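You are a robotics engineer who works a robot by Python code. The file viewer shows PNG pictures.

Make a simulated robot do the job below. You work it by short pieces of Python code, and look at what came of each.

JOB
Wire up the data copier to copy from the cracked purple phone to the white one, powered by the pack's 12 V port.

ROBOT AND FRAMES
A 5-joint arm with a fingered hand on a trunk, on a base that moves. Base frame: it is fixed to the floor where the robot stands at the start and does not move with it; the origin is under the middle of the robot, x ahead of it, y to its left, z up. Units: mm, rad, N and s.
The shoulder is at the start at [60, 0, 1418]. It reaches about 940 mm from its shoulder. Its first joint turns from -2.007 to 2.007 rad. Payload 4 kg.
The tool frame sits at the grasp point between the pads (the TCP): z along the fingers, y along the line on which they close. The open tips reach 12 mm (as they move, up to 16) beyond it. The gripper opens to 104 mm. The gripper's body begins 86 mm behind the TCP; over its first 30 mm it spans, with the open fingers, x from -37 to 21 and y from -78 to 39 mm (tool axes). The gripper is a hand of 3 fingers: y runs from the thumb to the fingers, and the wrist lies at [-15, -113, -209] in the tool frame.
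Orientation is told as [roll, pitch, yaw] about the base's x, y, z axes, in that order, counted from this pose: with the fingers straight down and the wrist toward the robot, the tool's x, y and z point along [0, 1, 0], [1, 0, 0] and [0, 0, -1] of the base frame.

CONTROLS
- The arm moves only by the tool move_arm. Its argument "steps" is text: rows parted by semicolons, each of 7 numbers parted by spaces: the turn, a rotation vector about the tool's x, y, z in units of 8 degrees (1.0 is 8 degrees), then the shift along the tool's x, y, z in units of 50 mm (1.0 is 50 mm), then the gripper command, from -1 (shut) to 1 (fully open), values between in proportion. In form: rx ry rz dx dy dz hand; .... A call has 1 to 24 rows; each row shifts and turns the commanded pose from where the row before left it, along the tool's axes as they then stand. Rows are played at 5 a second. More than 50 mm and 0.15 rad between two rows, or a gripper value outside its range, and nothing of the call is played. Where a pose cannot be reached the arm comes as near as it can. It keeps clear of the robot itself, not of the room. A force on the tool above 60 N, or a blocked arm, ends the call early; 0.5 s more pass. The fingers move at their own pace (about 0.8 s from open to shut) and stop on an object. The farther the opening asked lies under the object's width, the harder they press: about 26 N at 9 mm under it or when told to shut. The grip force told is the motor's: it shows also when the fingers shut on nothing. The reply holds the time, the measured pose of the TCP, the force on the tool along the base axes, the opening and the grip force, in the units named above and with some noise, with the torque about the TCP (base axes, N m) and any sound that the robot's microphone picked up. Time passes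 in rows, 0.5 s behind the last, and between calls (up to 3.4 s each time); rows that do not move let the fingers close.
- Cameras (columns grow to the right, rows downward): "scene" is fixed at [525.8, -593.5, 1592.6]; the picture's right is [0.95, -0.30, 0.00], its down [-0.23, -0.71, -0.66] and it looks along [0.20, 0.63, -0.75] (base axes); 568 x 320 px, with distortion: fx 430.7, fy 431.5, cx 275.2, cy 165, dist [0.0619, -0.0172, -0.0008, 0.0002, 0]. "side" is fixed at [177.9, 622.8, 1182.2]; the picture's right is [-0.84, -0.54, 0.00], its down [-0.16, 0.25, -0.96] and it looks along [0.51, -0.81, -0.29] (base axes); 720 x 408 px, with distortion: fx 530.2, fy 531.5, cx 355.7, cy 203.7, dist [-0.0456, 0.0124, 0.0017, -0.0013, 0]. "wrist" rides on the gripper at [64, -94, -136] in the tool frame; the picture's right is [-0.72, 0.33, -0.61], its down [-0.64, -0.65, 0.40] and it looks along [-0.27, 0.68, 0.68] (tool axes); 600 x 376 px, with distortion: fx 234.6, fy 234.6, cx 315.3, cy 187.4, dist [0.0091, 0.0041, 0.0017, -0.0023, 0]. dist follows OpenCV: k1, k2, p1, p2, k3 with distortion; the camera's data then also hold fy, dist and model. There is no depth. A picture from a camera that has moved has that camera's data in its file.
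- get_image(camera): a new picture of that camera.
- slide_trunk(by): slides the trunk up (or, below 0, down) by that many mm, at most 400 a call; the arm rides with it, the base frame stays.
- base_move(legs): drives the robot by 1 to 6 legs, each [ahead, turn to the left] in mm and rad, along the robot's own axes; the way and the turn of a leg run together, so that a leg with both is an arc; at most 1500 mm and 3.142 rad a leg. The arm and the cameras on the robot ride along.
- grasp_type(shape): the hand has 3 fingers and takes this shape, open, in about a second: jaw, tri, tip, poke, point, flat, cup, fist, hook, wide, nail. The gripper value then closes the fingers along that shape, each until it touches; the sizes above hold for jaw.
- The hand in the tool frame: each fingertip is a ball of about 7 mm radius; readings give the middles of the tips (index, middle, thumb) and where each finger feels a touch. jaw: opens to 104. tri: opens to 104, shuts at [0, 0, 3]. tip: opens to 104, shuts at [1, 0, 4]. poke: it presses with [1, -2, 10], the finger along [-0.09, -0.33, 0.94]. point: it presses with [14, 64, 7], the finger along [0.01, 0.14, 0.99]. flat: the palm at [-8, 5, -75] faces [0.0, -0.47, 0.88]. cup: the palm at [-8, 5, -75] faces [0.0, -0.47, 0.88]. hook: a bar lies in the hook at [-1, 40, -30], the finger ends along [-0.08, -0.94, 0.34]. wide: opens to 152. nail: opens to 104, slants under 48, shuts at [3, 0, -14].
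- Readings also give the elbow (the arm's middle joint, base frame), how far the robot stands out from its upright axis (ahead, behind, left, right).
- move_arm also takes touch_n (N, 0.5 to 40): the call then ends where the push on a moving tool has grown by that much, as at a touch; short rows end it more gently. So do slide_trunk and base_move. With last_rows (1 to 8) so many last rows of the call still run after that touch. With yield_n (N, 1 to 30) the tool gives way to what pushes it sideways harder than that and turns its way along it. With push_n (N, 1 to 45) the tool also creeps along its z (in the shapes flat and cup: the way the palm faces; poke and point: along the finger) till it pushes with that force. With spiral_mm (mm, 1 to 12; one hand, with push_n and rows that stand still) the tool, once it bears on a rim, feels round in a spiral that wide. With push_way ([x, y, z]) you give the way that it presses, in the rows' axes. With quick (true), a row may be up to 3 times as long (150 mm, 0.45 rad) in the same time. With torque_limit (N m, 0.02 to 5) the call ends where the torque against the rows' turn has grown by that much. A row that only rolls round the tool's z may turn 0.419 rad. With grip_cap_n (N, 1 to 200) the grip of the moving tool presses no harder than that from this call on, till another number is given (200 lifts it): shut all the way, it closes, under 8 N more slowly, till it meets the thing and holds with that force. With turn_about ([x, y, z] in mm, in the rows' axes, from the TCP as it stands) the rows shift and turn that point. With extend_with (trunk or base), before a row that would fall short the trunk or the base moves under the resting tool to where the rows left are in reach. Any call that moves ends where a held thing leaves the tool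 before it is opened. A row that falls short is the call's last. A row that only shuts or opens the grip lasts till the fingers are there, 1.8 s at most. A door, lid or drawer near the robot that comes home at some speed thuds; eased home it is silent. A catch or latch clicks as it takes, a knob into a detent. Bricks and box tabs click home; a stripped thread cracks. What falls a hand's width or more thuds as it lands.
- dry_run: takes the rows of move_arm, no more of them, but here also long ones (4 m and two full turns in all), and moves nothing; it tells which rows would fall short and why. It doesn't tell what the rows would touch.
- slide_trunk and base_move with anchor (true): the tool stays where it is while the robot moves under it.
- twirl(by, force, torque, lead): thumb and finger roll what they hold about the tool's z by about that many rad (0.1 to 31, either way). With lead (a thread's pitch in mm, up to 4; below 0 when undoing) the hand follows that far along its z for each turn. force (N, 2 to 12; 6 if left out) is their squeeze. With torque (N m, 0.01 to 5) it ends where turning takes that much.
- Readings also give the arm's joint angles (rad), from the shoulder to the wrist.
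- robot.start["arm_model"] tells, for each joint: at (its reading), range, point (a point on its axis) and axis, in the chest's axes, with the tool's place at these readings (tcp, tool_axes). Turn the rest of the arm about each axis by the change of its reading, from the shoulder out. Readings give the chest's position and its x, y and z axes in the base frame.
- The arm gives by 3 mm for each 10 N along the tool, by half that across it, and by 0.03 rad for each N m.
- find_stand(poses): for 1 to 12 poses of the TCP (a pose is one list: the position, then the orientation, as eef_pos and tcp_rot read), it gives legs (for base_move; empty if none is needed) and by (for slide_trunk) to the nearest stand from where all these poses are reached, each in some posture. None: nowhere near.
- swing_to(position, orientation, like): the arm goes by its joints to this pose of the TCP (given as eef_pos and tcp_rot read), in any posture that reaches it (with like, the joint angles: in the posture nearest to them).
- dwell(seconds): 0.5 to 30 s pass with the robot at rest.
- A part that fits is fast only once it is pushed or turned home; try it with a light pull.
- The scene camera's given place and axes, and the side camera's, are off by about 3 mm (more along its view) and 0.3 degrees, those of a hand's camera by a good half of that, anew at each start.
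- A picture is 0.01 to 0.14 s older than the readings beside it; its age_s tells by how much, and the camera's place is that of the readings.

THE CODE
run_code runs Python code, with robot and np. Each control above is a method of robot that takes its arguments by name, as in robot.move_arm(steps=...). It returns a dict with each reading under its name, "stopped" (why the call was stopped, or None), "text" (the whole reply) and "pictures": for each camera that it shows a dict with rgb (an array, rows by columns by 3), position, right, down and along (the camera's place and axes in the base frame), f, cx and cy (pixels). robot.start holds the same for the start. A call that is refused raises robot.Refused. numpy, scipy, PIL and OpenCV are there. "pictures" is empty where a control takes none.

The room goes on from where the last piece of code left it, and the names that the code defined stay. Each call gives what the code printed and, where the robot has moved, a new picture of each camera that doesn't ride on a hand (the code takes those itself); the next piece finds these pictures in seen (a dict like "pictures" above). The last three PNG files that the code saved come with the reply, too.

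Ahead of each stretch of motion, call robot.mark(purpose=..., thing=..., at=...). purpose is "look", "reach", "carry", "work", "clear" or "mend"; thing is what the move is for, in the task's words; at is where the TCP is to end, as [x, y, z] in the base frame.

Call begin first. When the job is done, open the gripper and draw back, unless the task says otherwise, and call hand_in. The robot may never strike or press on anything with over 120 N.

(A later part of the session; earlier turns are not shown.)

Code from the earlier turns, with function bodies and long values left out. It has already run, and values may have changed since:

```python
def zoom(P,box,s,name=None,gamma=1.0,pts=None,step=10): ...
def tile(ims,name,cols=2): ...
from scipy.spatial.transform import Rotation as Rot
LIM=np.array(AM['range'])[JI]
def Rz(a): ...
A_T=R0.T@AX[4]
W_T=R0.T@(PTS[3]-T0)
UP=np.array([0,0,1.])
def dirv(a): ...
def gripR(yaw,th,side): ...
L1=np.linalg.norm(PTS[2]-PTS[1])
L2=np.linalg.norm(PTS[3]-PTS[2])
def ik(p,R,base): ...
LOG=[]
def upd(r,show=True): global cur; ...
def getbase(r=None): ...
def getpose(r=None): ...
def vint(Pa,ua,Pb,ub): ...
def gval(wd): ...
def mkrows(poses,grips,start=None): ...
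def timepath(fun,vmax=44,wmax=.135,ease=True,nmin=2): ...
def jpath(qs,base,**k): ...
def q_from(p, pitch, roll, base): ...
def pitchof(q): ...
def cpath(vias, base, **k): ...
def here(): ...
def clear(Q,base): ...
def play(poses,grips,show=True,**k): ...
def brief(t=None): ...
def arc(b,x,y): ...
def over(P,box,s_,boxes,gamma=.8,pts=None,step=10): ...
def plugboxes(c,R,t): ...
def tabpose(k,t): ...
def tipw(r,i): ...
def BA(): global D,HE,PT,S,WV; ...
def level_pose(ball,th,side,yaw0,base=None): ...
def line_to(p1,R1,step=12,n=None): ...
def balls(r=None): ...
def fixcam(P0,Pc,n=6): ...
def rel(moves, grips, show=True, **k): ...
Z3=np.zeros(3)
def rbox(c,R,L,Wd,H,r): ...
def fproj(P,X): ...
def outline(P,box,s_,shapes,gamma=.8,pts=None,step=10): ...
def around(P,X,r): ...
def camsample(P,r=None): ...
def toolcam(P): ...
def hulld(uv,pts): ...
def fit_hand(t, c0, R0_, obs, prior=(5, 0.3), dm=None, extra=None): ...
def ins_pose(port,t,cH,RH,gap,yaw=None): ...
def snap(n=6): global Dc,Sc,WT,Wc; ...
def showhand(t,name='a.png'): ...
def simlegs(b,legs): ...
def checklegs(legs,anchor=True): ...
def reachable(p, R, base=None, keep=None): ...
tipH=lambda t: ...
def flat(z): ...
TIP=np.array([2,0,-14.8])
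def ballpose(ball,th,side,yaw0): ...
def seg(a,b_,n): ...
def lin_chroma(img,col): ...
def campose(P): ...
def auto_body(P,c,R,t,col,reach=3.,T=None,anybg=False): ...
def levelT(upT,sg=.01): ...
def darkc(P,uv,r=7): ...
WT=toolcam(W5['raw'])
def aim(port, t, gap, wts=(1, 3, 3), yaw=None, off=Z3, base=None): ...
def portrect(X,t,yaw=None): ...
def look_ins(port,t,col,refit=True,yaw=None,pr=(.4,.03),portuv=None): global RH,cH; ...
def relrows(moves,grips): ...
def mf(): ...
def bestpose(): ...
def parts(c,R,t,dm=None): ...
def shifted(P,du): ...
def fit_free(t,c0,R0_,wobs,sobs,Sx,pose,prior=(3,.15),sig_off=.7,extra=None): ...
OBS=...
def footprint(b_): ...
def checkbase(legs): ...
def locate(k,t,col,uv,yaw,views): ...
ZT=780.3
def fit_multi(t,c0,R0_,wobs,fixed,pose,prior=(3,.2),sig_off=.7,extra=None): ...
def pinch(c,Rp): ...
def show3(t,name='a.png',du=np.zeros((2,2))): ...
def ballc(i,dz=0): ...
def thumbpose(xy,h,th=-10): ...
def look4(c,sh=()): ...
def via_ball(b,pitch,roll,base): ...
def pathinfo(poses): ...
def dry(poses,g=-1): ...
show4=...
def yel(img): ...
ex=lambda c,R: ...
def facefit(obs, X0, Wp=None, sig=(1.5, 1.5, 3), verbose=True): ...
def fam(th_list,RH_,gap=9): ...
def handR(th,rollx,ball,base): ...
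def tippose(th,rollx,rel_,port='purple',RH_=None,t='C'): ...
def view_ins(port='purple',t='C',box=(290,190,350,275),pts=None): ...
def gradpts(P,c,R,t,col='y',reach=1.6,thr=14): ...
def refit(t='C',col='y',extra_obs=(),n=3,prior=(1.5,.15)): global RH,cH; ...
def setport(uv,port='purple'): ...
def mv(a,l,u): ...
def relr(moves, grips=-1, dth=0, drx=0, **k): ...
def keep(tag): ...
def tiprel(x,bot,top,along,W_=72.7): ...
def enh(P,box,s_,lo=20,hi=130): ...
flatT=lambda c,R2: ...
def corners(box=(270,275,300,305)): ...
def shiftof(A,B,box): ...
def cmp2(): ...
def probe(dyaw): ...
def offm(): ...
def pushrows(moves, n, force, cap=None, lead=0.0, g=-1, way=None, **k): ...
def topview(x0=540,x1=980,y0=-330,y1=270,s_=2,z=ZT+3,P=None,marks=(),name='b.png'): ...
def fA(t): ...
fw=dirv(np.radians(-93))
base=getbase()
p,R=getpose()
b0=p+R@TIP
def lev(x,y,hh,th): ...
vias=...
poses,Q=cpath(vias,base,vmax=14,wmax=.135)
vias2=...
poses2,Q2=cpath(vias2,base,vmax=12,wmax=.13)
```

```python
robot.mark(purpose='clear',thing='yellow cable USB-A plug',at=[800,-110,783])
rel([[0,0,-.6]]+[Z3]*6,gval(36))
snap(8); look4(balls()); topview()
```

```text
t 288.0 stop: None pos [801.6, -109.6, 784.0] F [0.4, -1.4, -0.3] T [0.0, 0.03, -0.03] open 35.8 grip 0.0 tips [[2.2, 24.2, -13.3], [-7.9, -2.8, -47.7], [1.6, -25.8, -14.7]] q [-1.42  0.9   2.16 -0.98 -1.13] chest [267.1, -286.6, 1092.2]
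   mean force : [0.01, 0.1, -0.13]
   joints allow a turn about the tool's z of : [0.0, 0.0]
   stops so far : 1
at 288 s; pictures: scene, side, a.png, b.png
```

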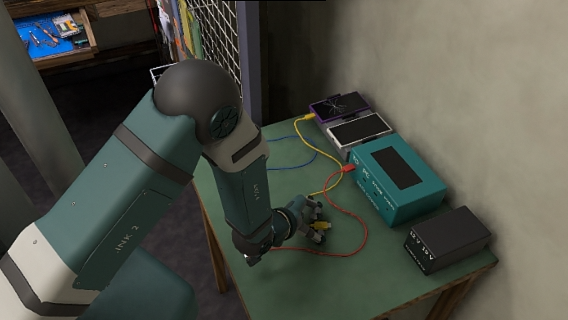

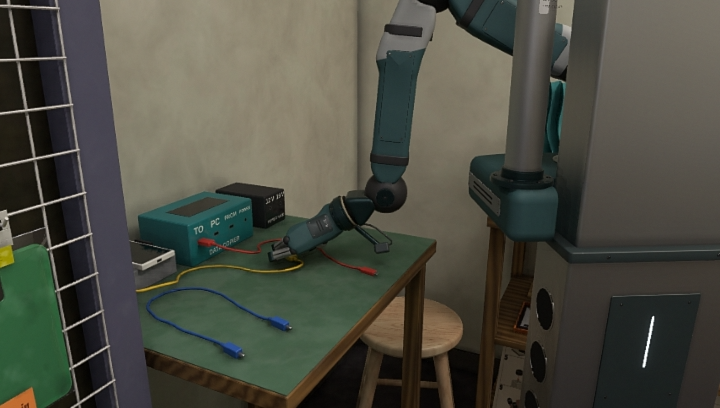

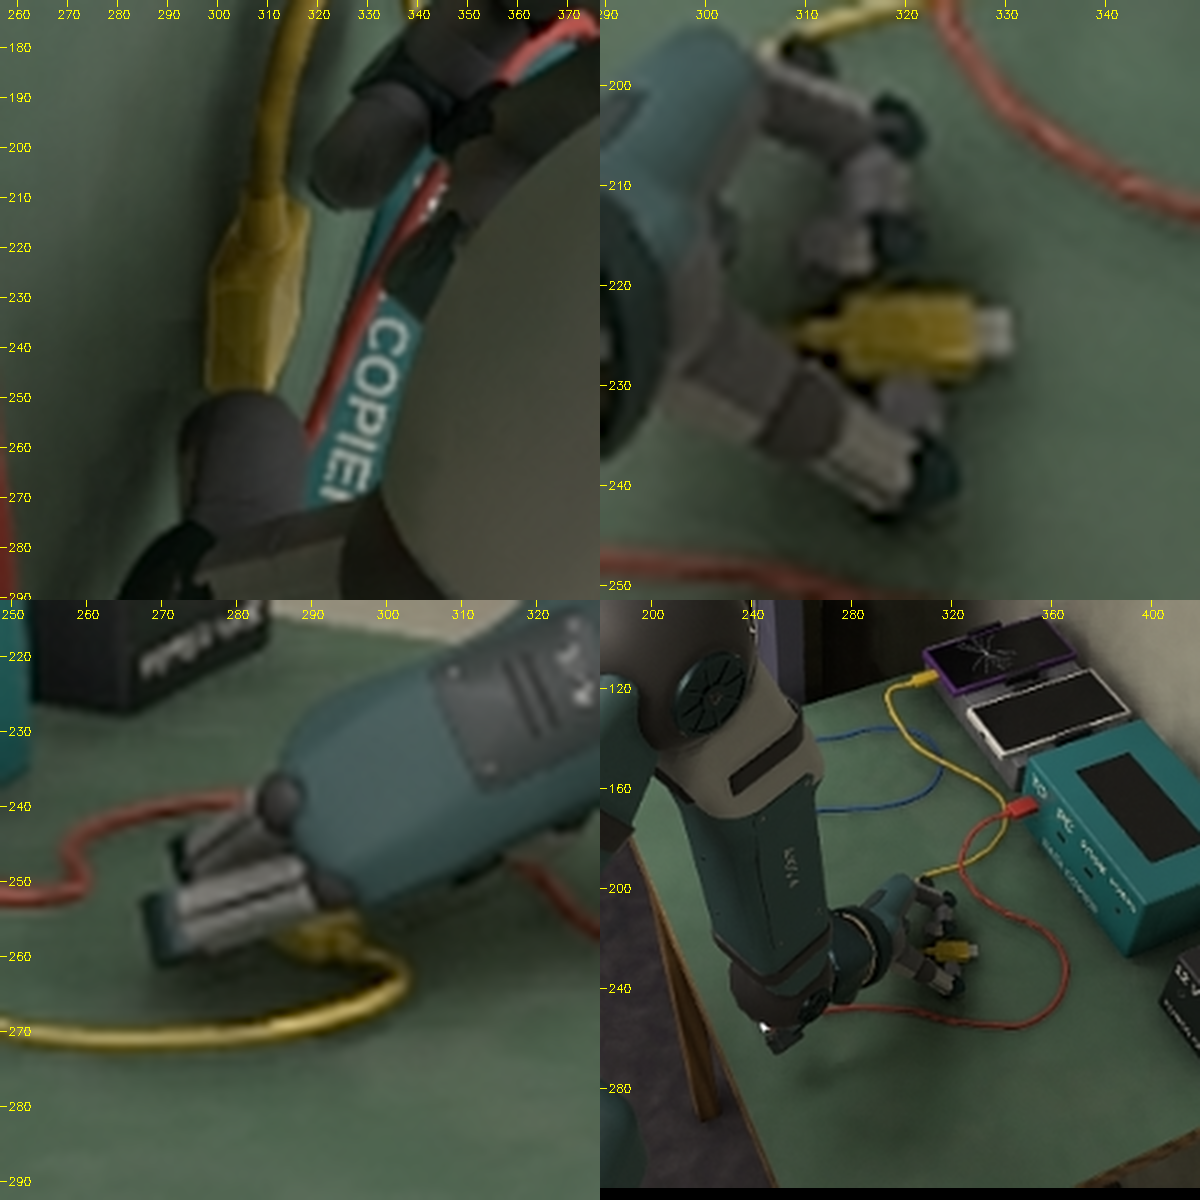

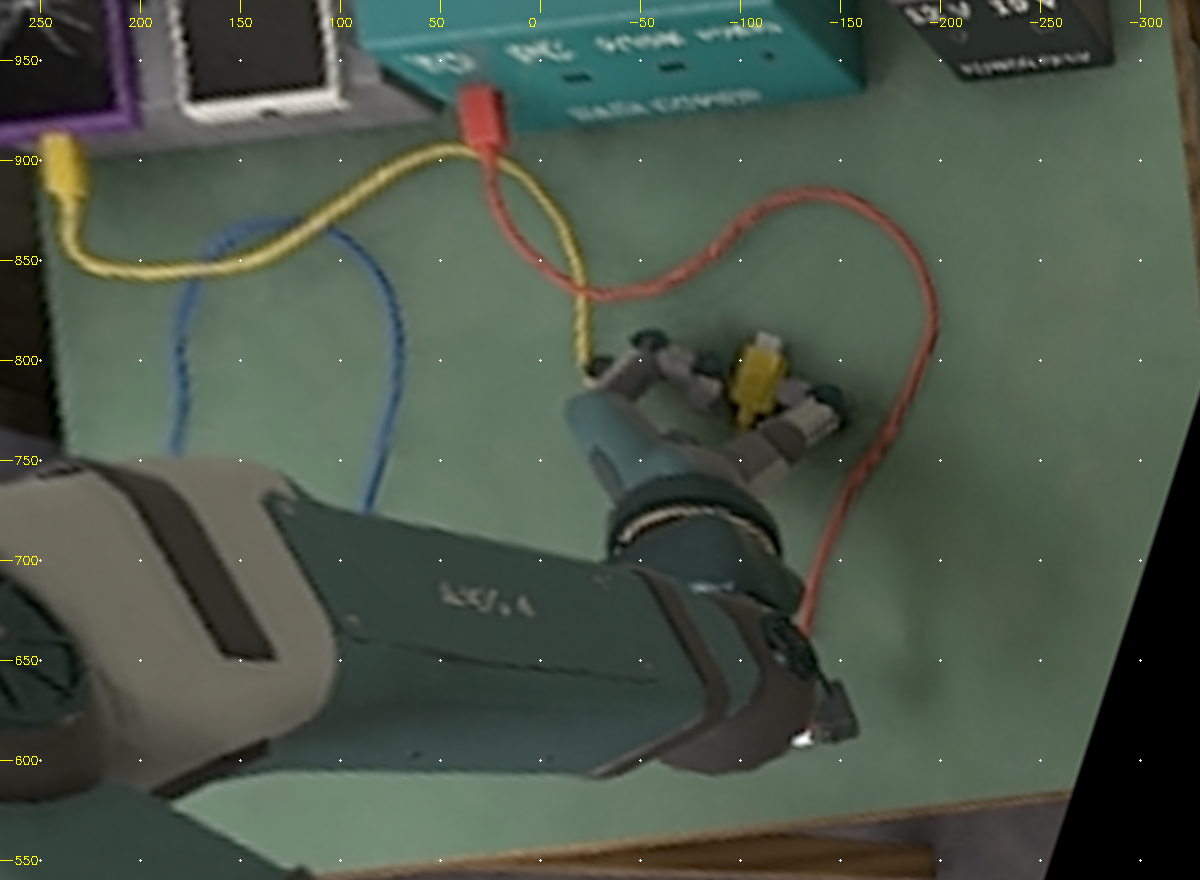

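```python
Wo,So=WT,Sc; snap(16)
tile([zoom(Wo,(285,200,335,270),8,gamma=.6),zoom(WT,(285,200,335,270),8,gamma=.6),zoom(So,(305,212,335,242),16,gamma=.6),zoom(Sc,(305,212,335,242),16,gamma=.6)],'a.png',4)
```

```text
at 288 s; pictures: a.png
```

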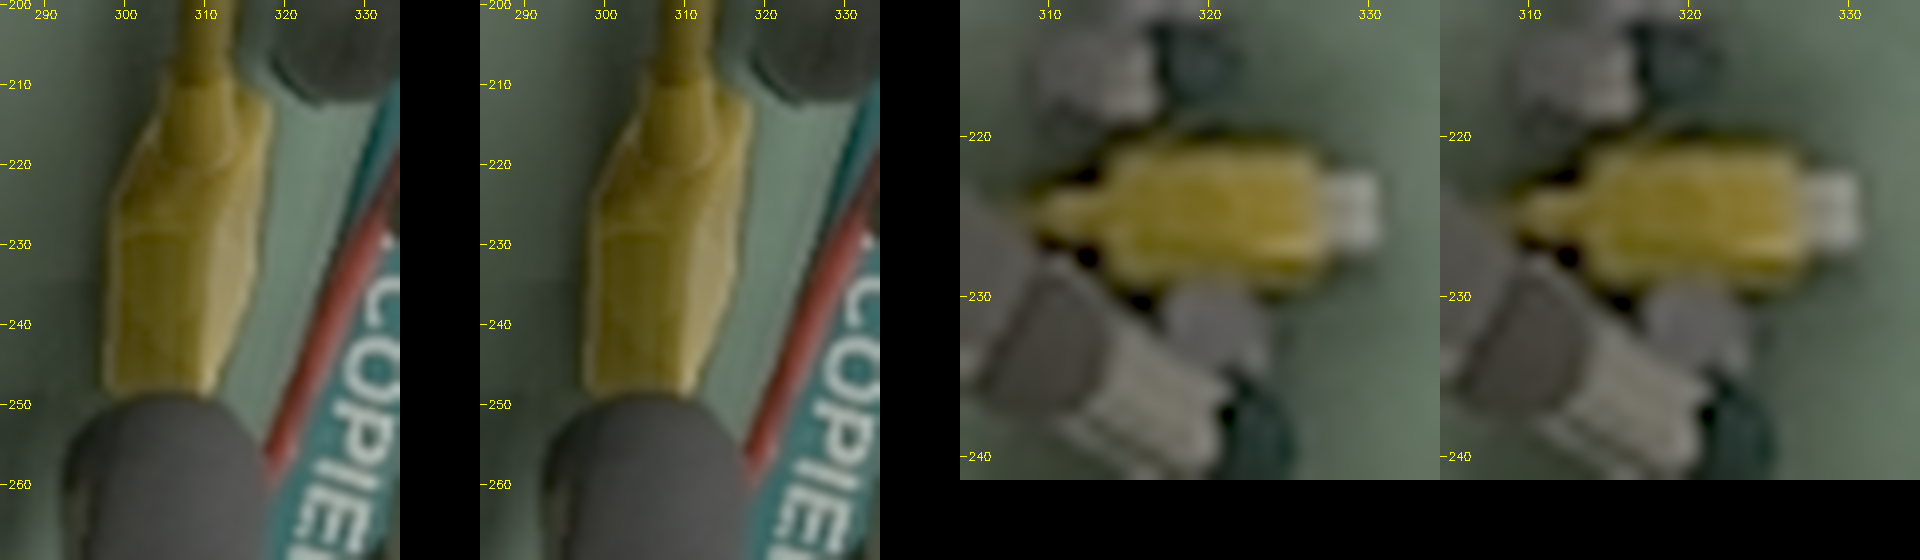

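```python
last=None
for r in LOG:
    b_=r.get('robot x, y, heading')
    if b_ is not None and (last is None or np.abs(np.array(b_)-last).max()>5 or abs(b_[2]-last[2])>.05): print(r['time'],b_,r['chest position'],r['eef_pos'],r['joint angles'],r['stopped']); last=np.array(b_)
print(cur['stands out'])
```

```text
0.9 [-0.7, 2.9, 0.002] [0.2, -0.2, 1418.4] [310.5, -137.7, 955.1] [0.562, 1.684, 0.0, 2.328, 0.0, -2.011, 0.054] None
9.0 [131.9, 328.4, -0.001] [135.7, 329.3, 1417.4] [444.4, 191.2, 956.2] [0.562, 1.686, 0.0, 2.327, 0.0, -2.009, 0.054] None
10.6 [268.3, 330.0, 0.002] [268.5, 329.2, 1418.1] [577.7, 192.0, 954.4] [0.562, 1.686, 0.0, 2.327, 0.0, -2.009, 0.054] None
63.0 [297.4, 526.1, 0.375] [299.0, 522.3, 1092.7] [672.8, 9.0, 868.4] [1.367, 1.054, 0.0, 0.972, 0.0, 1.119, -1.183] None
120.5 [297.7, 518.9, -1.722] [299.3, 521.0, 1090.9] [688.3, -6.2, 889.1] [-0.852, 1.047, 0.0, 0.93, 0.0, 1.166, -0.353] None
140.7 [261.2, 351.2, -1.867] [260.9, 353.0, 1091.3] [708.5, -52.5, 896.1] [-1.246, 0.906, 0.0, 1.176, 0.0, 1.059, -0.672] stopped in leg 1: the robot was blocked (the scanner: something stands in the base's way); the commanded pose is now the measured one
150.2 [265.0, 413.4, -2.196] [268.9, 411.5, 1092.9] [710.4, -47.4, 896.1] [-1.501, 1.108, 0.0, 0.792, 0.0, 1.244, -0.742] None
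158.4 [155.8, 143.5, -1.699] [160.3, 141.4, 1093.0] [717.1, -30.0, 895.8] [-1.497, 0.897, 0.0, 1.192, 0.0, 1.059, -0.286] stopped in leg 1: the held thing left the tool; the commanded pose is now the measured one
161.5 [264.3, -287.9, -0.956] [267.7, -286.2, 1092.4] [791.1, -33.5, 896.3] [-1.496, 0.897, 0.0, 1.192, 0.0, 1.059, -0.288] None
[286.0, 286.0, 572.0, 326.0]
at 288 s; pictures: none, as the robot has not moved
```

```python
snap(10); cR,yawR=locate('rC','C','r',(250.5,253),176,[Dc]); Rr=Rz(yawR)
base=getbase()
for dzc in (0,30,60):
    bs=(*base[:3],base[3]+dzc)
    for th in (-22,-28,-34):
        R=gripR(np.radians(155),np.radians(th),-1); b=np.r_[cR[:2],ZT+8]; p,R,_=reachable(b-R@TIP,R,bs,keep=TIP); print(dzc,th,ik(p,R,bs)[0],ik(p+[0,0,25],R,bs)[0][2],np.degrees(np.arctan2(-R[1,1],-R[0,1]))-90+360)
print(robot.start['arm_model'][2] if isinstance(robot.start['arm_model'],list) else robot.start['arm_model'])
```

```text
fit [ 4.77 -1.12  0.01] [ 0.   -0.    4.96] sd [0.56 0.68 0.15] [0.17 0.17 5.73] rms 0.35
fit [ 1.72 -0.04 -0.01] [-0.    0.01 -1.37] sd [0.58 0.61 0.15] [0.17 0.17 4.36] rms 0.24
fit [ 0.5   0.11 -0.  ] [-0.   -0.    0.34] sd [0.6  0.61 0.15] [0.17 0.17 4.58] rms 0.22
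rC [ 629.26 -132.49  783.8 ] 179.93933476138335 [22]
0 -22 [-1.51  0.69  2.52 -0.8  -0.59] 2.5497325103991137 148.3181843891063
0 -28 [-1.52  0.71  2.54 -0.9  -0.72] 2.570164612778713 154.4264528887366
0 -34 [-1.53  0.75  2.56 -1.01 -0.84] 2.590470384753215 159.62494886833736
30 -22 [-1.51  0.8   2.48 -0.87 -0.59] 2.5137246456531255 148.3181843891063
30 -28 [-1.52  0.83  2.49 -0.97 -0.72] 2.5311239789549598 154.4264528887366
30 -34 [-1.53  0.87  2.51 -1.08 -0.84] 2.5476073771565604 159.62494886833736
60 -22 [-1.51  0.91  2.43 -0.94 -0.59] 2.4692655036560507 148.3181843891063
60 -28 [-1.52  0.94  2.44 -1.03 -0.72] 2.4837538823205145 154.4264528887366
60 -34 [-1.53  0.98  2.45 -1.14 -0.84] 2.496633678110856 159.62494886833736
{'at': [0.562, 1.68494, 0.0, 2.32809, 0.0, -2.0101, 0.0548], 'range': [[-1.95477, 1.95477], [-0.31416, 2.70526], [0.0, 0.0], [0.03491, 2.56563], [0.0, 0.0], [-2.00713, 2.00713], [-3.00197, 3.00197]], 'point': [[60.0, 0.0, -99.9], [60.0, 0.0, 0.1], [145.6, -53.9, -11.5], [341.7, -177.4, -75.7], [288.6, -143.9, -177.4], [132.4, -45.6, -332.6], [186.2, -79.5, -361.9]], 'axis': [[0.0, 0.0, -1.0], [0.5328, 0.8462, 0.0], [0.0, 0.0, 0.0], [0.5328, 0.8462, 0.0], [0.0, 0.0, 0.0], [0.5328, 0.8462, 0.0], [0.7684, -0.4838, -0.4189]], 'slides': [False, False, False, False, False, False, False], 'tcp': [310.1, -137.4, -462.5], 'tool_axes': [[0.5515, 0.8327, 0.0498], [0.7218, -0.5062, 0.472], [0.4183, -0.2244, -0.8802]]}
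at 288 s; pictures: a.png
```

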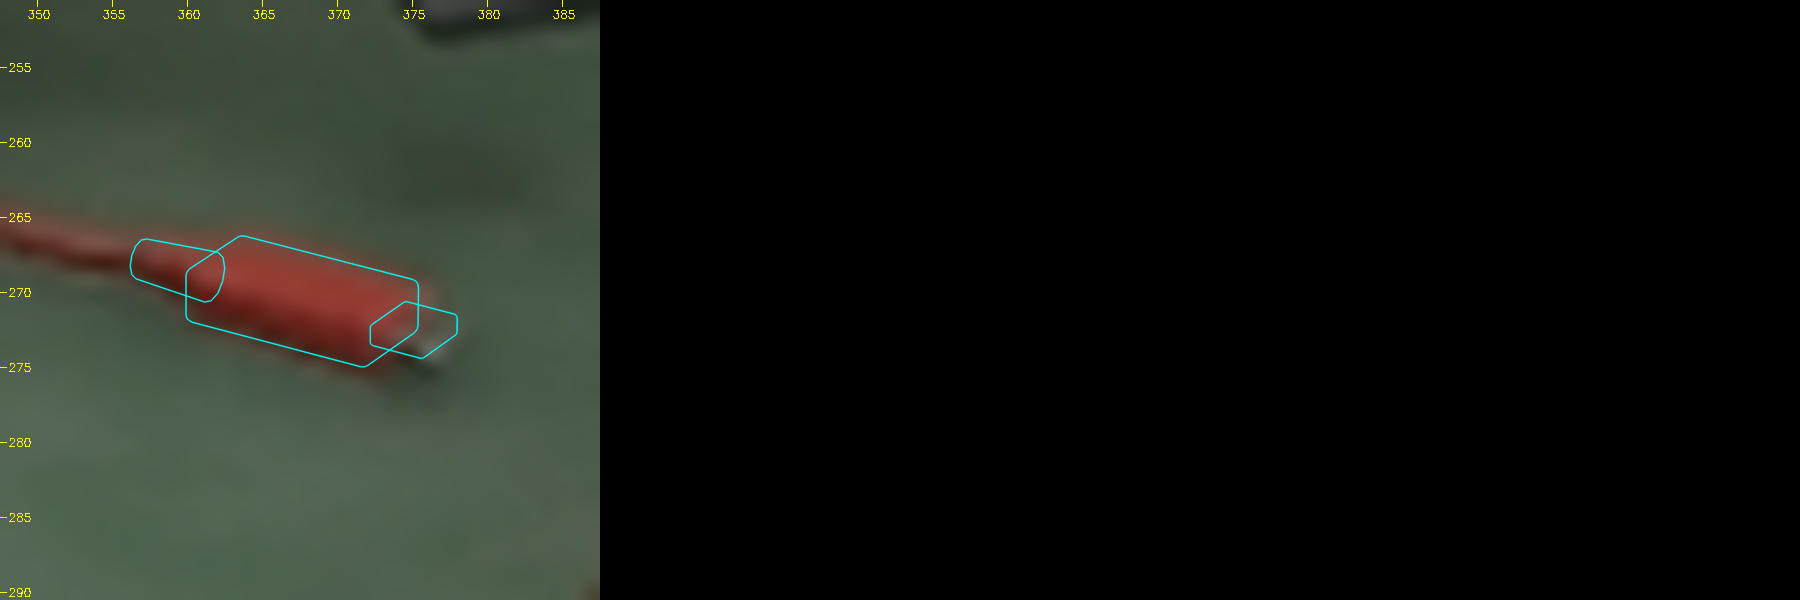

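```python
robot.mark(purpose='clear',thing='yellow cable USB-A plug',at=[801,-110,829])
upd(robot.slide_trunk(by=45),False); brief()
base=getbase(); cR=np.array([629,-132,783.8]); yawR=np.radians(176); Rr=Rz(yawR)
b=cR+Rr@[1,0,0]; b[2]=ZT+8.7+12
Pg=ballpose(b,np.radians(-26),-1,np.radians(152)); qg,_=ik(*Pg,base); print(qg)
h=here()
poses,Q=cpath([h,(h[0]*.35+Pg[0]*.65+[0,0,12],h[1]*.3+pitchof(qg)*.7,h[2]*.3+qg[4]*.7),(Pg[0],pitchof(qg),qg[4])],base,vmax=30)
if dry(poses+[(Pg[0]-[0,0,14],Pg[1])]):
    robot.mark(purpose='reach',thing='red cable USB-C plug',at=(Pg[0]-[0,0,12]).round().tolist())
    play(poses+[poses[-1]],gval(30))
    snap(10); cR,yawR=locate('rC','C','r',(252.5,252),176,[Dc,Wc]); Rr=Rz(yawR)
    dz=ZT+8.7-balls()[2]; print(Rr.T@(tipw(cur,2)-cR),Rr.T@(tipw(cur,0)-cR)); topview()
```

```text
t 289.2 stop: None pos [800.9, -110.6, 827.5] F [0.3, 0.0, 0.3] T [-0.03, 0.0, 0.01] open 35.8 grip 0.0 tips [[2.2, 24.2, -13.3], [-7.9, -2.8, -47.7], [1.6, -25.8, -14.7]] q [-1.42  0.89  2.16 -0.97 -1.13] chest [265.9, -286.5, 1135.1]
   stops so far : 1
[-1.52  0.82  2.49 -0.94 -0.68]
dry ok
t 291.3 stop: None pos [635.8, -135.6, 789.8] F [0.4, -0.4, -0.8] T [0.01, -0.01, 0.01] open 30.8 grip 0.1 tips [[2.5, 22.0, -13.7], [-9.3, -3.1, -47.1], [1.6, -22.4, -15.0]] q [-1.52  0.82  2.49 -0.94 -0.68] chest [265.9, -286.5, 1135.1]
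   joints allow a turn about the tool's z of : [0.0, 0.0]
   stops so far : 1
   err [0.44 0.15 1.23] [ 0.12 -0.01  0.01]
fit [ 1.3  -0.45  0.22] [0.01 0.01 2.2 ] sd [0.22 0.09 0.13] [0.17 0.17 0.61] rms 0.68
fit [ 0.99 -0.01  0.05] [-0.02  0.03 -0.97] sd [0.21 0.09 0.12] [0.17 0.17 0.62] rms 0.62
fit [ 1.1  -0.06  0.05] [-0.01 -0.01 -0.69] sd [0.22 0.09 0.12] [0.17 0.17 0.64] rms 0.7
rC [ 630.34 -130.96  784.12] 176.5351375206377 [22, 49]
[10.69 21.54 18.42] [ -7.13 -19.13  16.95]
at 291 s; pictures: scene, side, a.png, b.png
```

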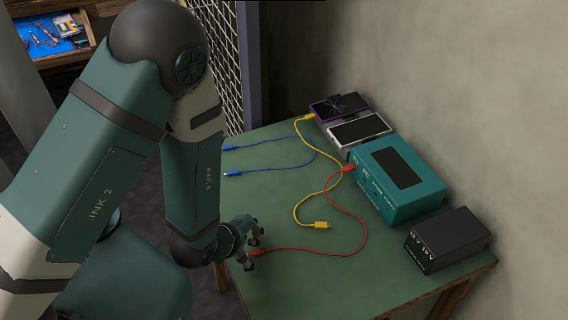

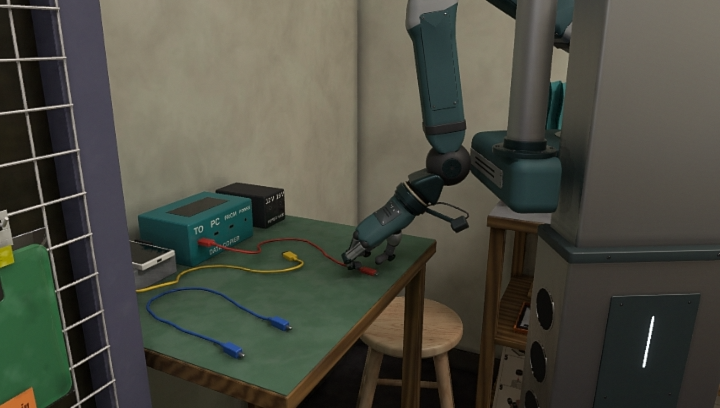

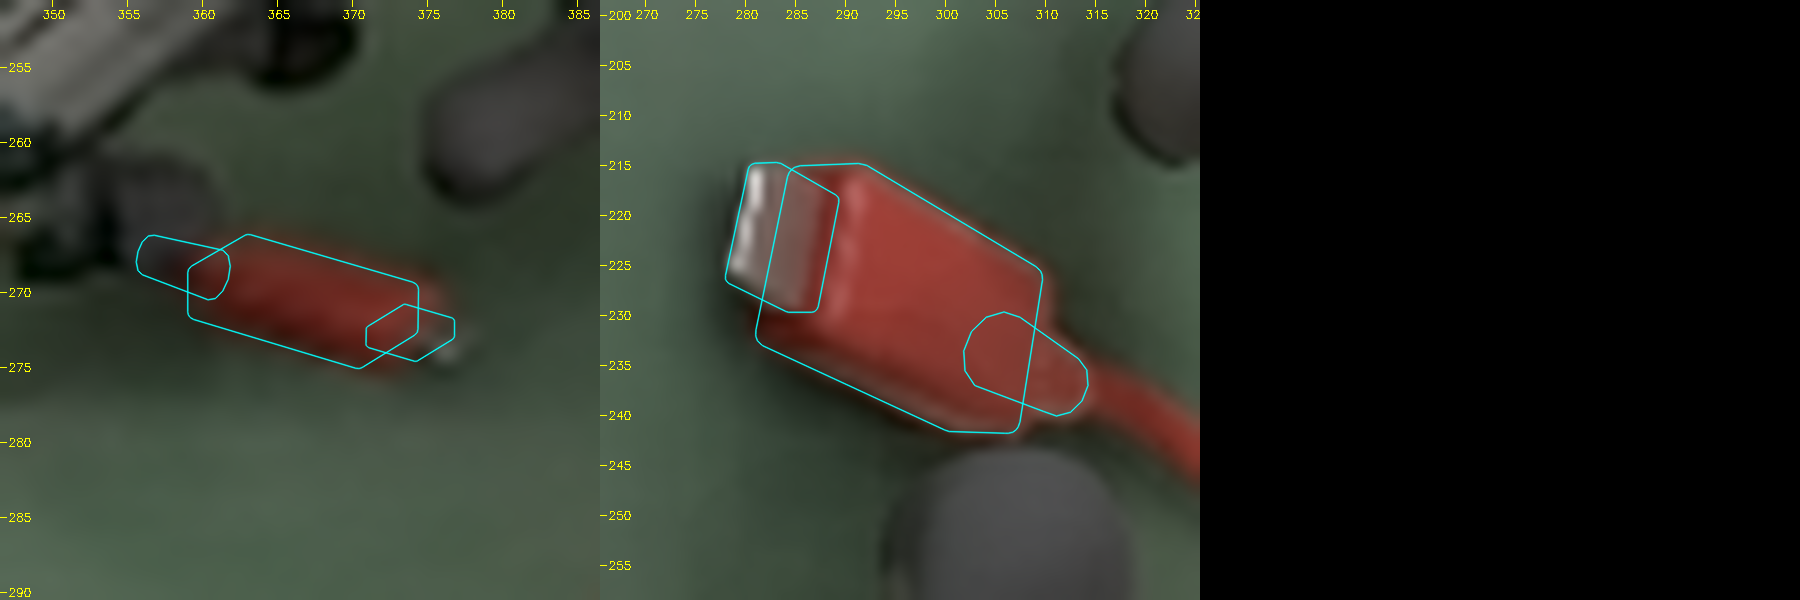

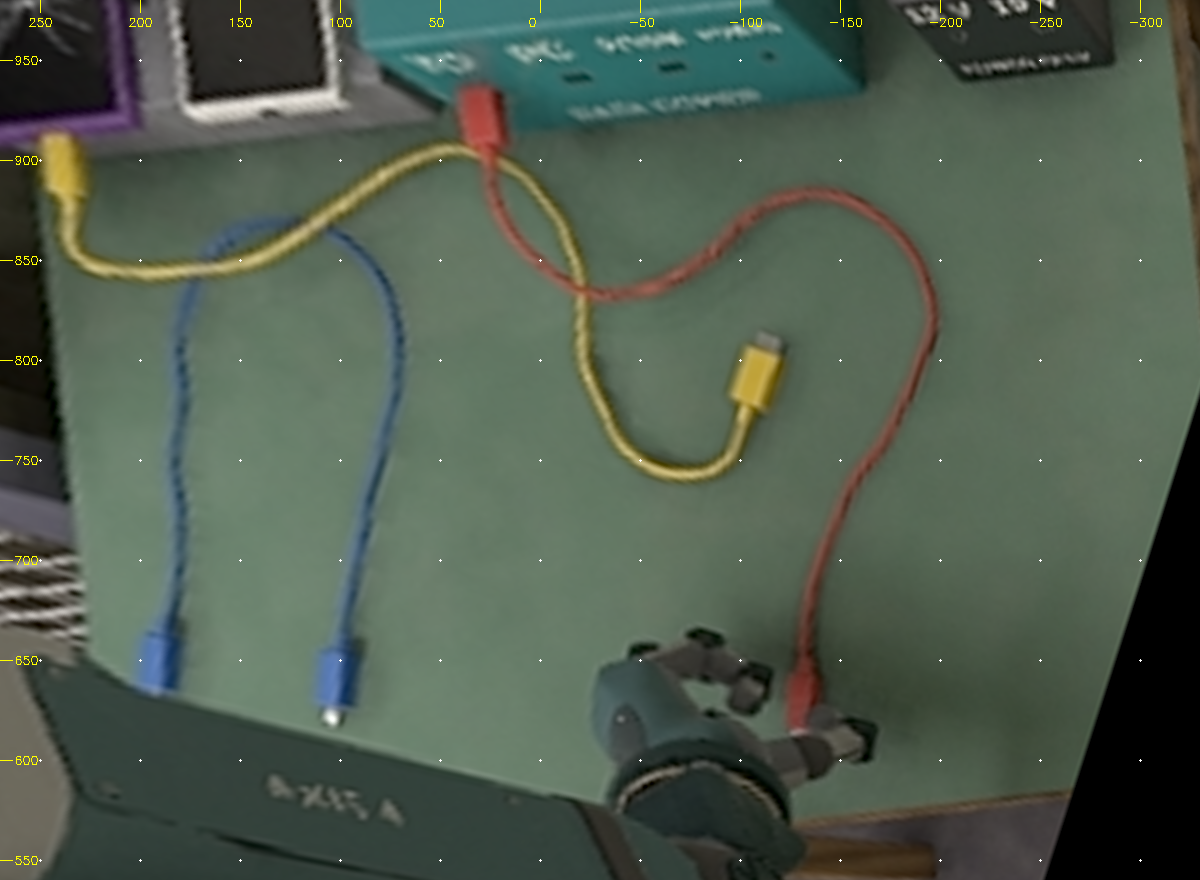

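```python
import inspect
print(TIP,W_T,A_T,OBS,LIM,L1,L2)
snap(8); topview(); look4(np.r_[cR],parts(cR,Rr,'C'))
```

```text
[  2.    0.  -14.8] [ -15.09 -113.41 -209.26] [0.  0.6 0.8] {'legFL': [(549, 216), (549, 184)], 'legFR': [(609, -316), (612, -348)], 'stool': [(517, -474)], 'bench': [(0, -656.915), (30, -653.465), (60, -650.015), (90, -646.565), (120, -643.115), (150, -639.665), (180, -636.215), (210, -632.765), (240, -629.315), (270, -625.865), (300, -622.415), (330, -618.965), (360, -615.515), (390, -612.065), (420, -608.615), (450, -605.165), (480, -601.715), (510, -598.265)]} [[-1.95  1.95]
 [-0.31  2.71]
 [ 0.03  2.57]
 [-2.01  2.01]
 [-3.    3.  ]] 341.42537984162806 356.6165167234967
at 291 s; pictures: b.png, a.png
```

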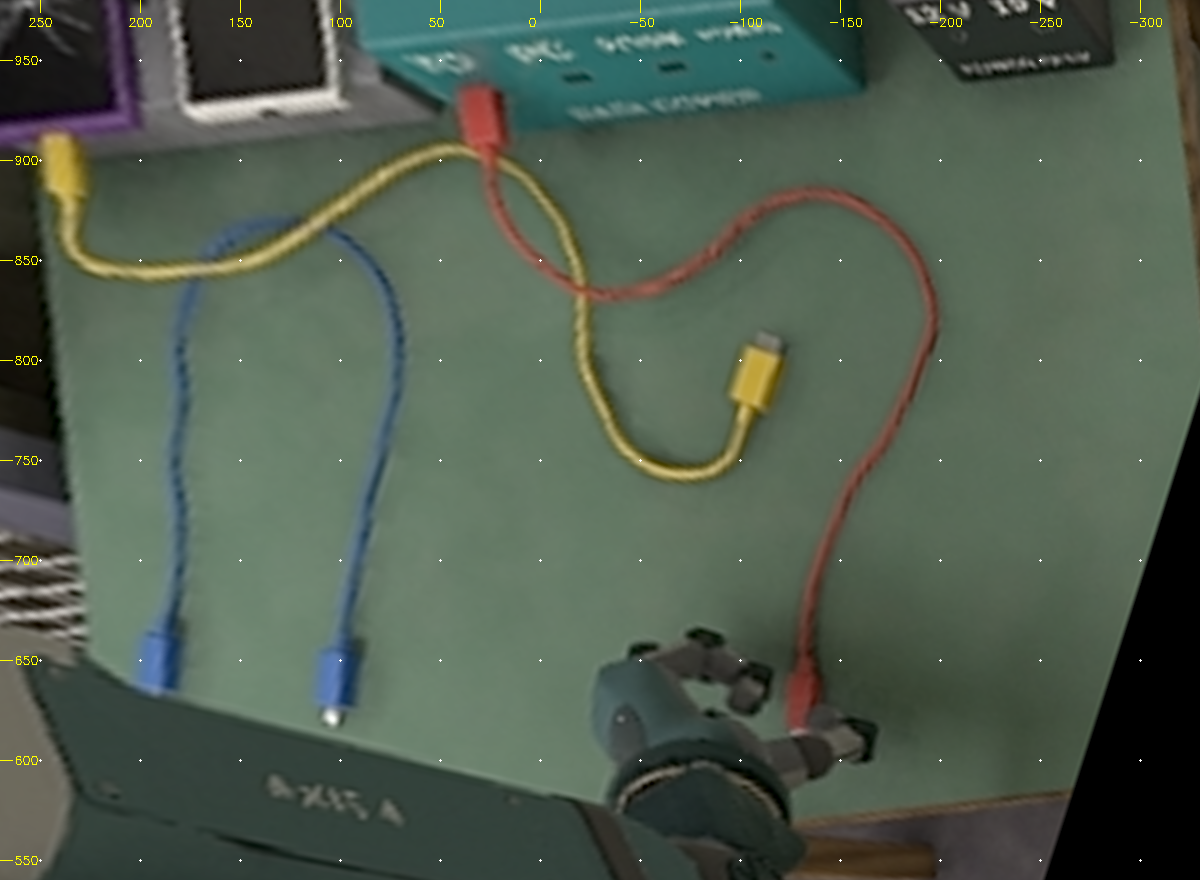

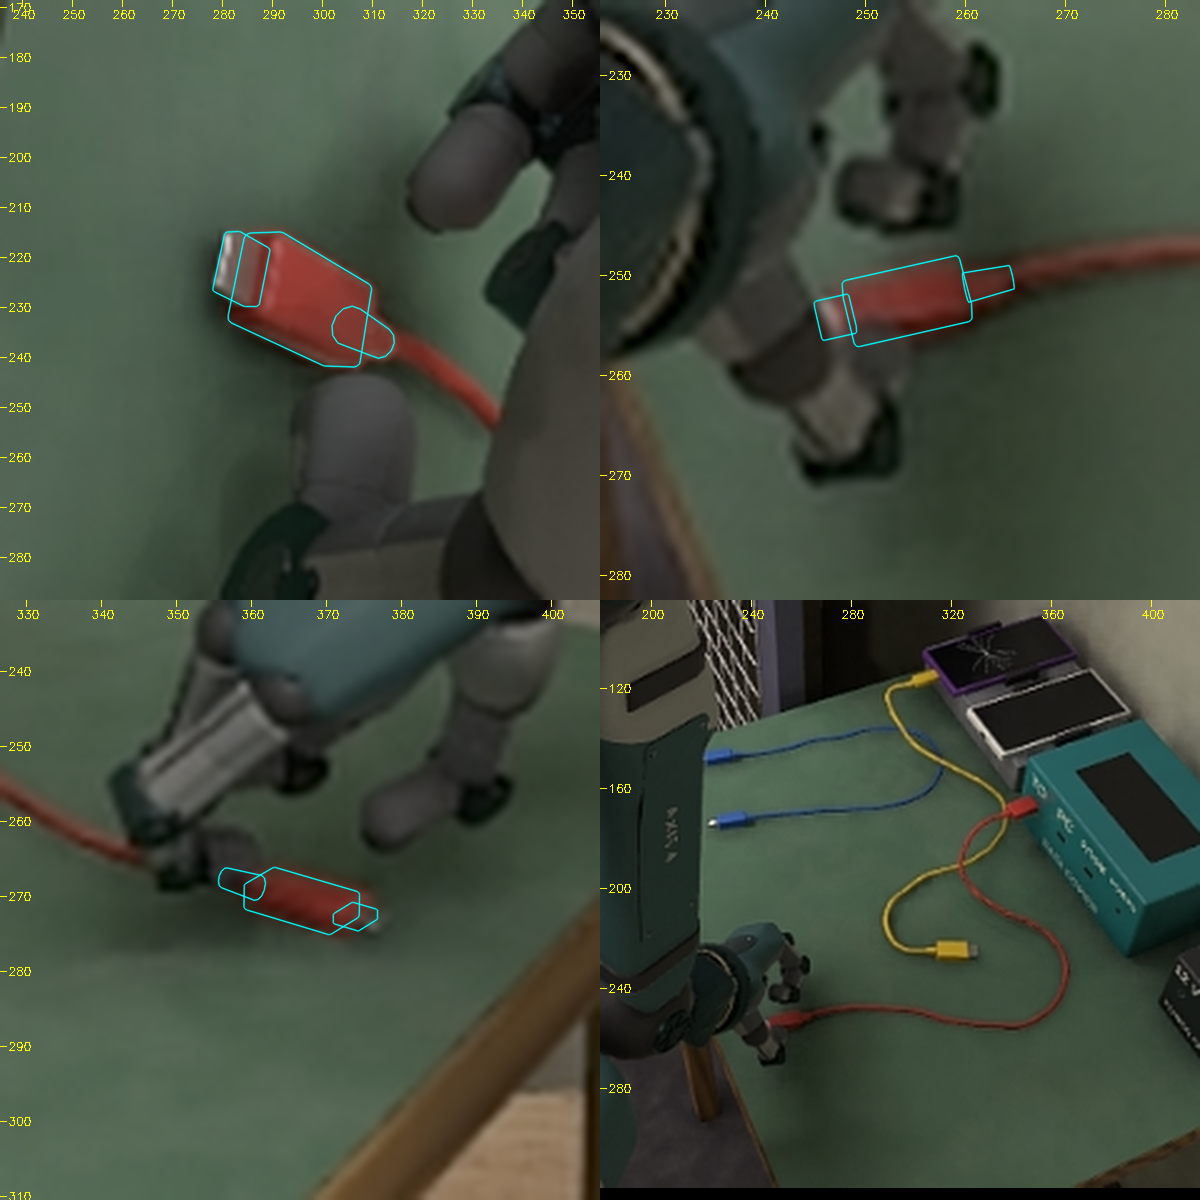

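```python
print(balls(), [tipw(cur,i) for i in range(3)])
dz_=balls()[2]-(ZT+8.2)-2.5; print(dz_)
robot.mark(purpose='reach',thing='red cable C plug',at=(getpose()[0]-[0,0,dz_+2.5]).round().tolist())
r=rel([[0,0,-dz_*.6],[0,0,-dz_*.4]],gval(30))
r=rel([Z3]*4,gval(30),push_n=3,push_way=-UP)
print([tipw(cur,i).round(1) for i in range(3)])
```

```text
[ 628.49 -132.06  801.8 ] [array([ 638.61, -112.3 ,  801.07]), array([ 623.45, -132.79,  836.21]), array([ 618.36, -151.82,  802.54])]
10.8049954499661
t 292.1 stop: None pos [635.2, -136.1, 778.1] F [0.0, -0.5, -0.1] T [-0.04, -0.04, 0.01] open 30.8 grip 0.1 tips [[2.5, 22.0, -13.7], [-9.3, -3.1, -47.1], [1.6, -22.4, -15.0]] q [-1.52  0.86  2.47 -0.96 -0.68] chest [266.0, -286.5, 1135.1]
   joints allow a turn about the tool's z of : [0.0, 0.0]
   stops so far : 1
t 293.0 stop: None pos [635.3, -135.2, 776.7] F [0.0, -0.8, 2.1] T [0.01, 0.02, 0.01] open 30.8 grip 0.1 tips [[2.5, 22.0, -13.7], [-9.3, -3.1, -47.1], [1.6, -22.4, -15.0]] q [-1.52  0.87  2.47 -0.96 -0.68] chest [265.9, -286.5, 1135.2]
   mean force : [-0.11, 0.0, 0.13]
   touch : [[6.1, 17.8, -6.8], None, None]
   joints allow a turn about the tool's z of : [0.0, 0.0]
   stops so far : 1
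[array([ 638.1, -111.9,  788. ]), array([ 622.9, -132.5,  823.1]), array([ 617.9, -151.4,  789.4])]
at 293 s; pictures: scene, side
```

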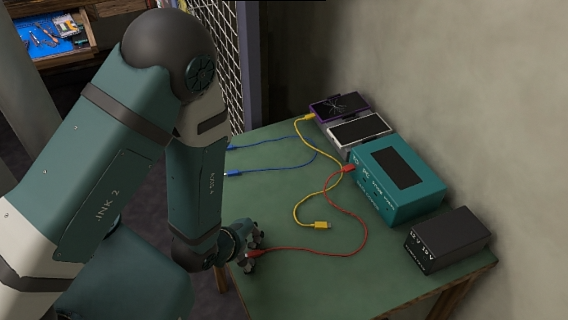

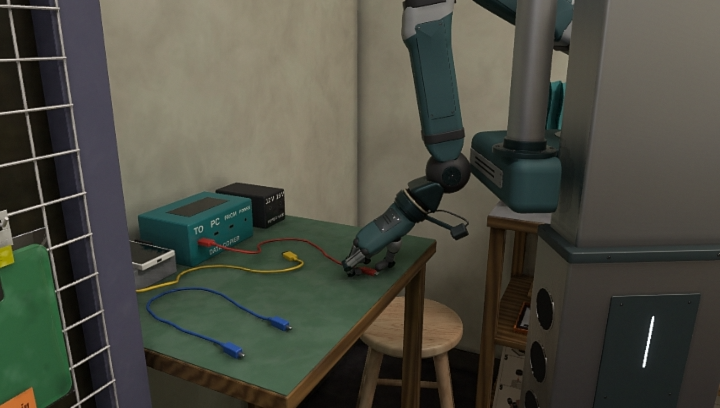

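```python
r=rel([Z3]*7,-1,push_n=3,push_way=-UP,grip_cap_n=8)
print([tipw(cur,i).round(1) for i in range(3)])
snap(8)
p,R=getpose(); yw=np.arctan2(*np.cross(R[:,1],UP)[[1,0]])+np.pi
print('hand yaw',np.degrees(yw))
look4(cR,parts(cR,Rr,'C'))
```

```text
t 295.1 stop: None pos [634.5, -135.6, 776.5] F [-0.8, -2.0, 4.0] T [0.11, 0.04, 0.0] open 9.7 grip 7.7 tips [[3.3, 6.9, -14.5], [-9.2, -2.5, -49.3], [2.9, -17.0, -15.0]] q [-1.52  0.87  2.47 -0.96 -0.68] chest [265.7, -286.8, 1135.2]
   mean force : [0.97, 1.22, 3.55]
   touch : [[2.5, 1.6, -9.1], None, [2.4, -11.3, -12.8]]
   joints allow a turn about the tool's z of : [0.0, 0.0]
   stops so far : 1
[array([ 629.4, -125.2,  788.1]), array([ 621.5, -131.8,  824.9]), array([ 618.5, -146.5,  788.7])]
hand yaw 152.5669912282859
at 295 s; pictures: scene, side, a.png
```

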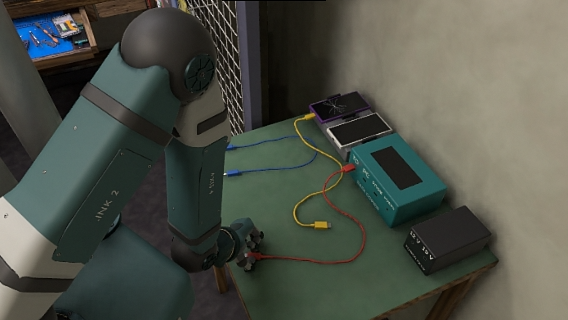

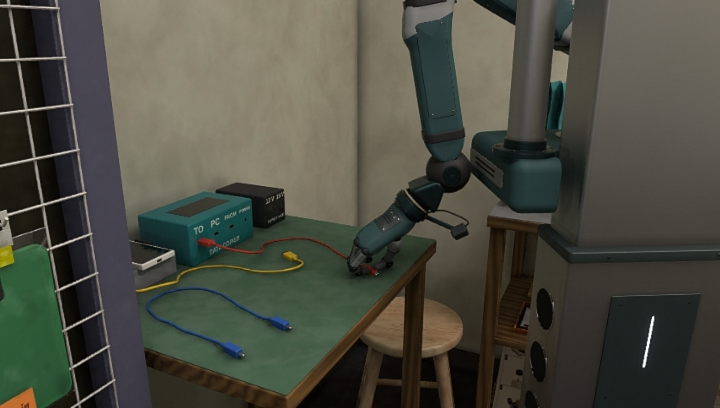

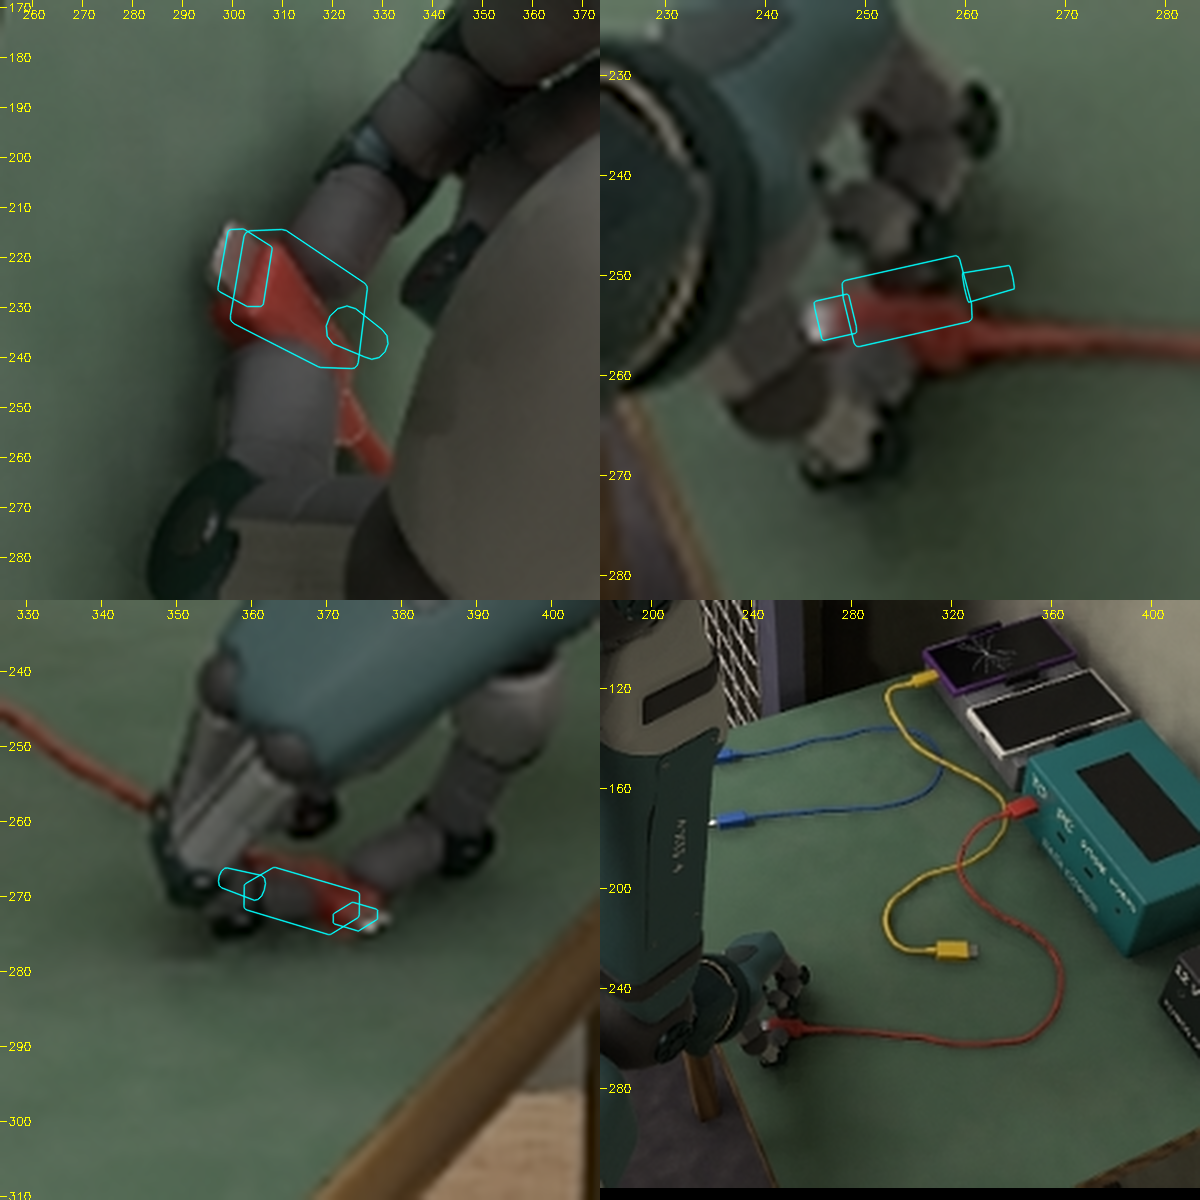

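```python
p,R=getpose(); ft=np.array(cur['fingertips']); mid=(ft[0]+ft[2])/2
Rw=Rz(np.radians(156)); cw=p+R@mid+Rw@[-3,0,-2.]
cH=R.T@(cw-p); RH=R.T@Rw
pts=refit('C','r',prior=(3,.3),n=4)
print(np.degrees(Rot.from_matrix(R@RH).as_euler('ZYX')), p+R@cH)
show4('C')
```

```text
fit [0.08 0.01 0.62] [ 5.26  2.51 -2.01] sd [0.4  0.6  0.83] [1.98 0.88 1.07] rms 0.71
fit [ 0.05 -0.18 -0.39] [ 2.55 -0.04  0.96] sd [0.39 0.58 0.8 ] [1.76 0.78 1.09] rms 0.8
fit [ 0.02 -0.05  0.19] [-3.31 -0.31 -0.14] sd [0.4  0.61 0.84] [2.03 0.82 1.08] rms 0.67
fit [-0.05  0.13  0.24] [-1.23  0.16 -0.67] sd [0.41 0.62 0.85] [2.14 0.89 1.08] rms 0.67
cH [  1.38  -4.97 -10.99] pinch in plug frame [3.08 0.16 2.76] 35
[154.23   2.37   3.23] [ 626.84 -137.25  785.77]
at 295 s; pictures: a.png
```

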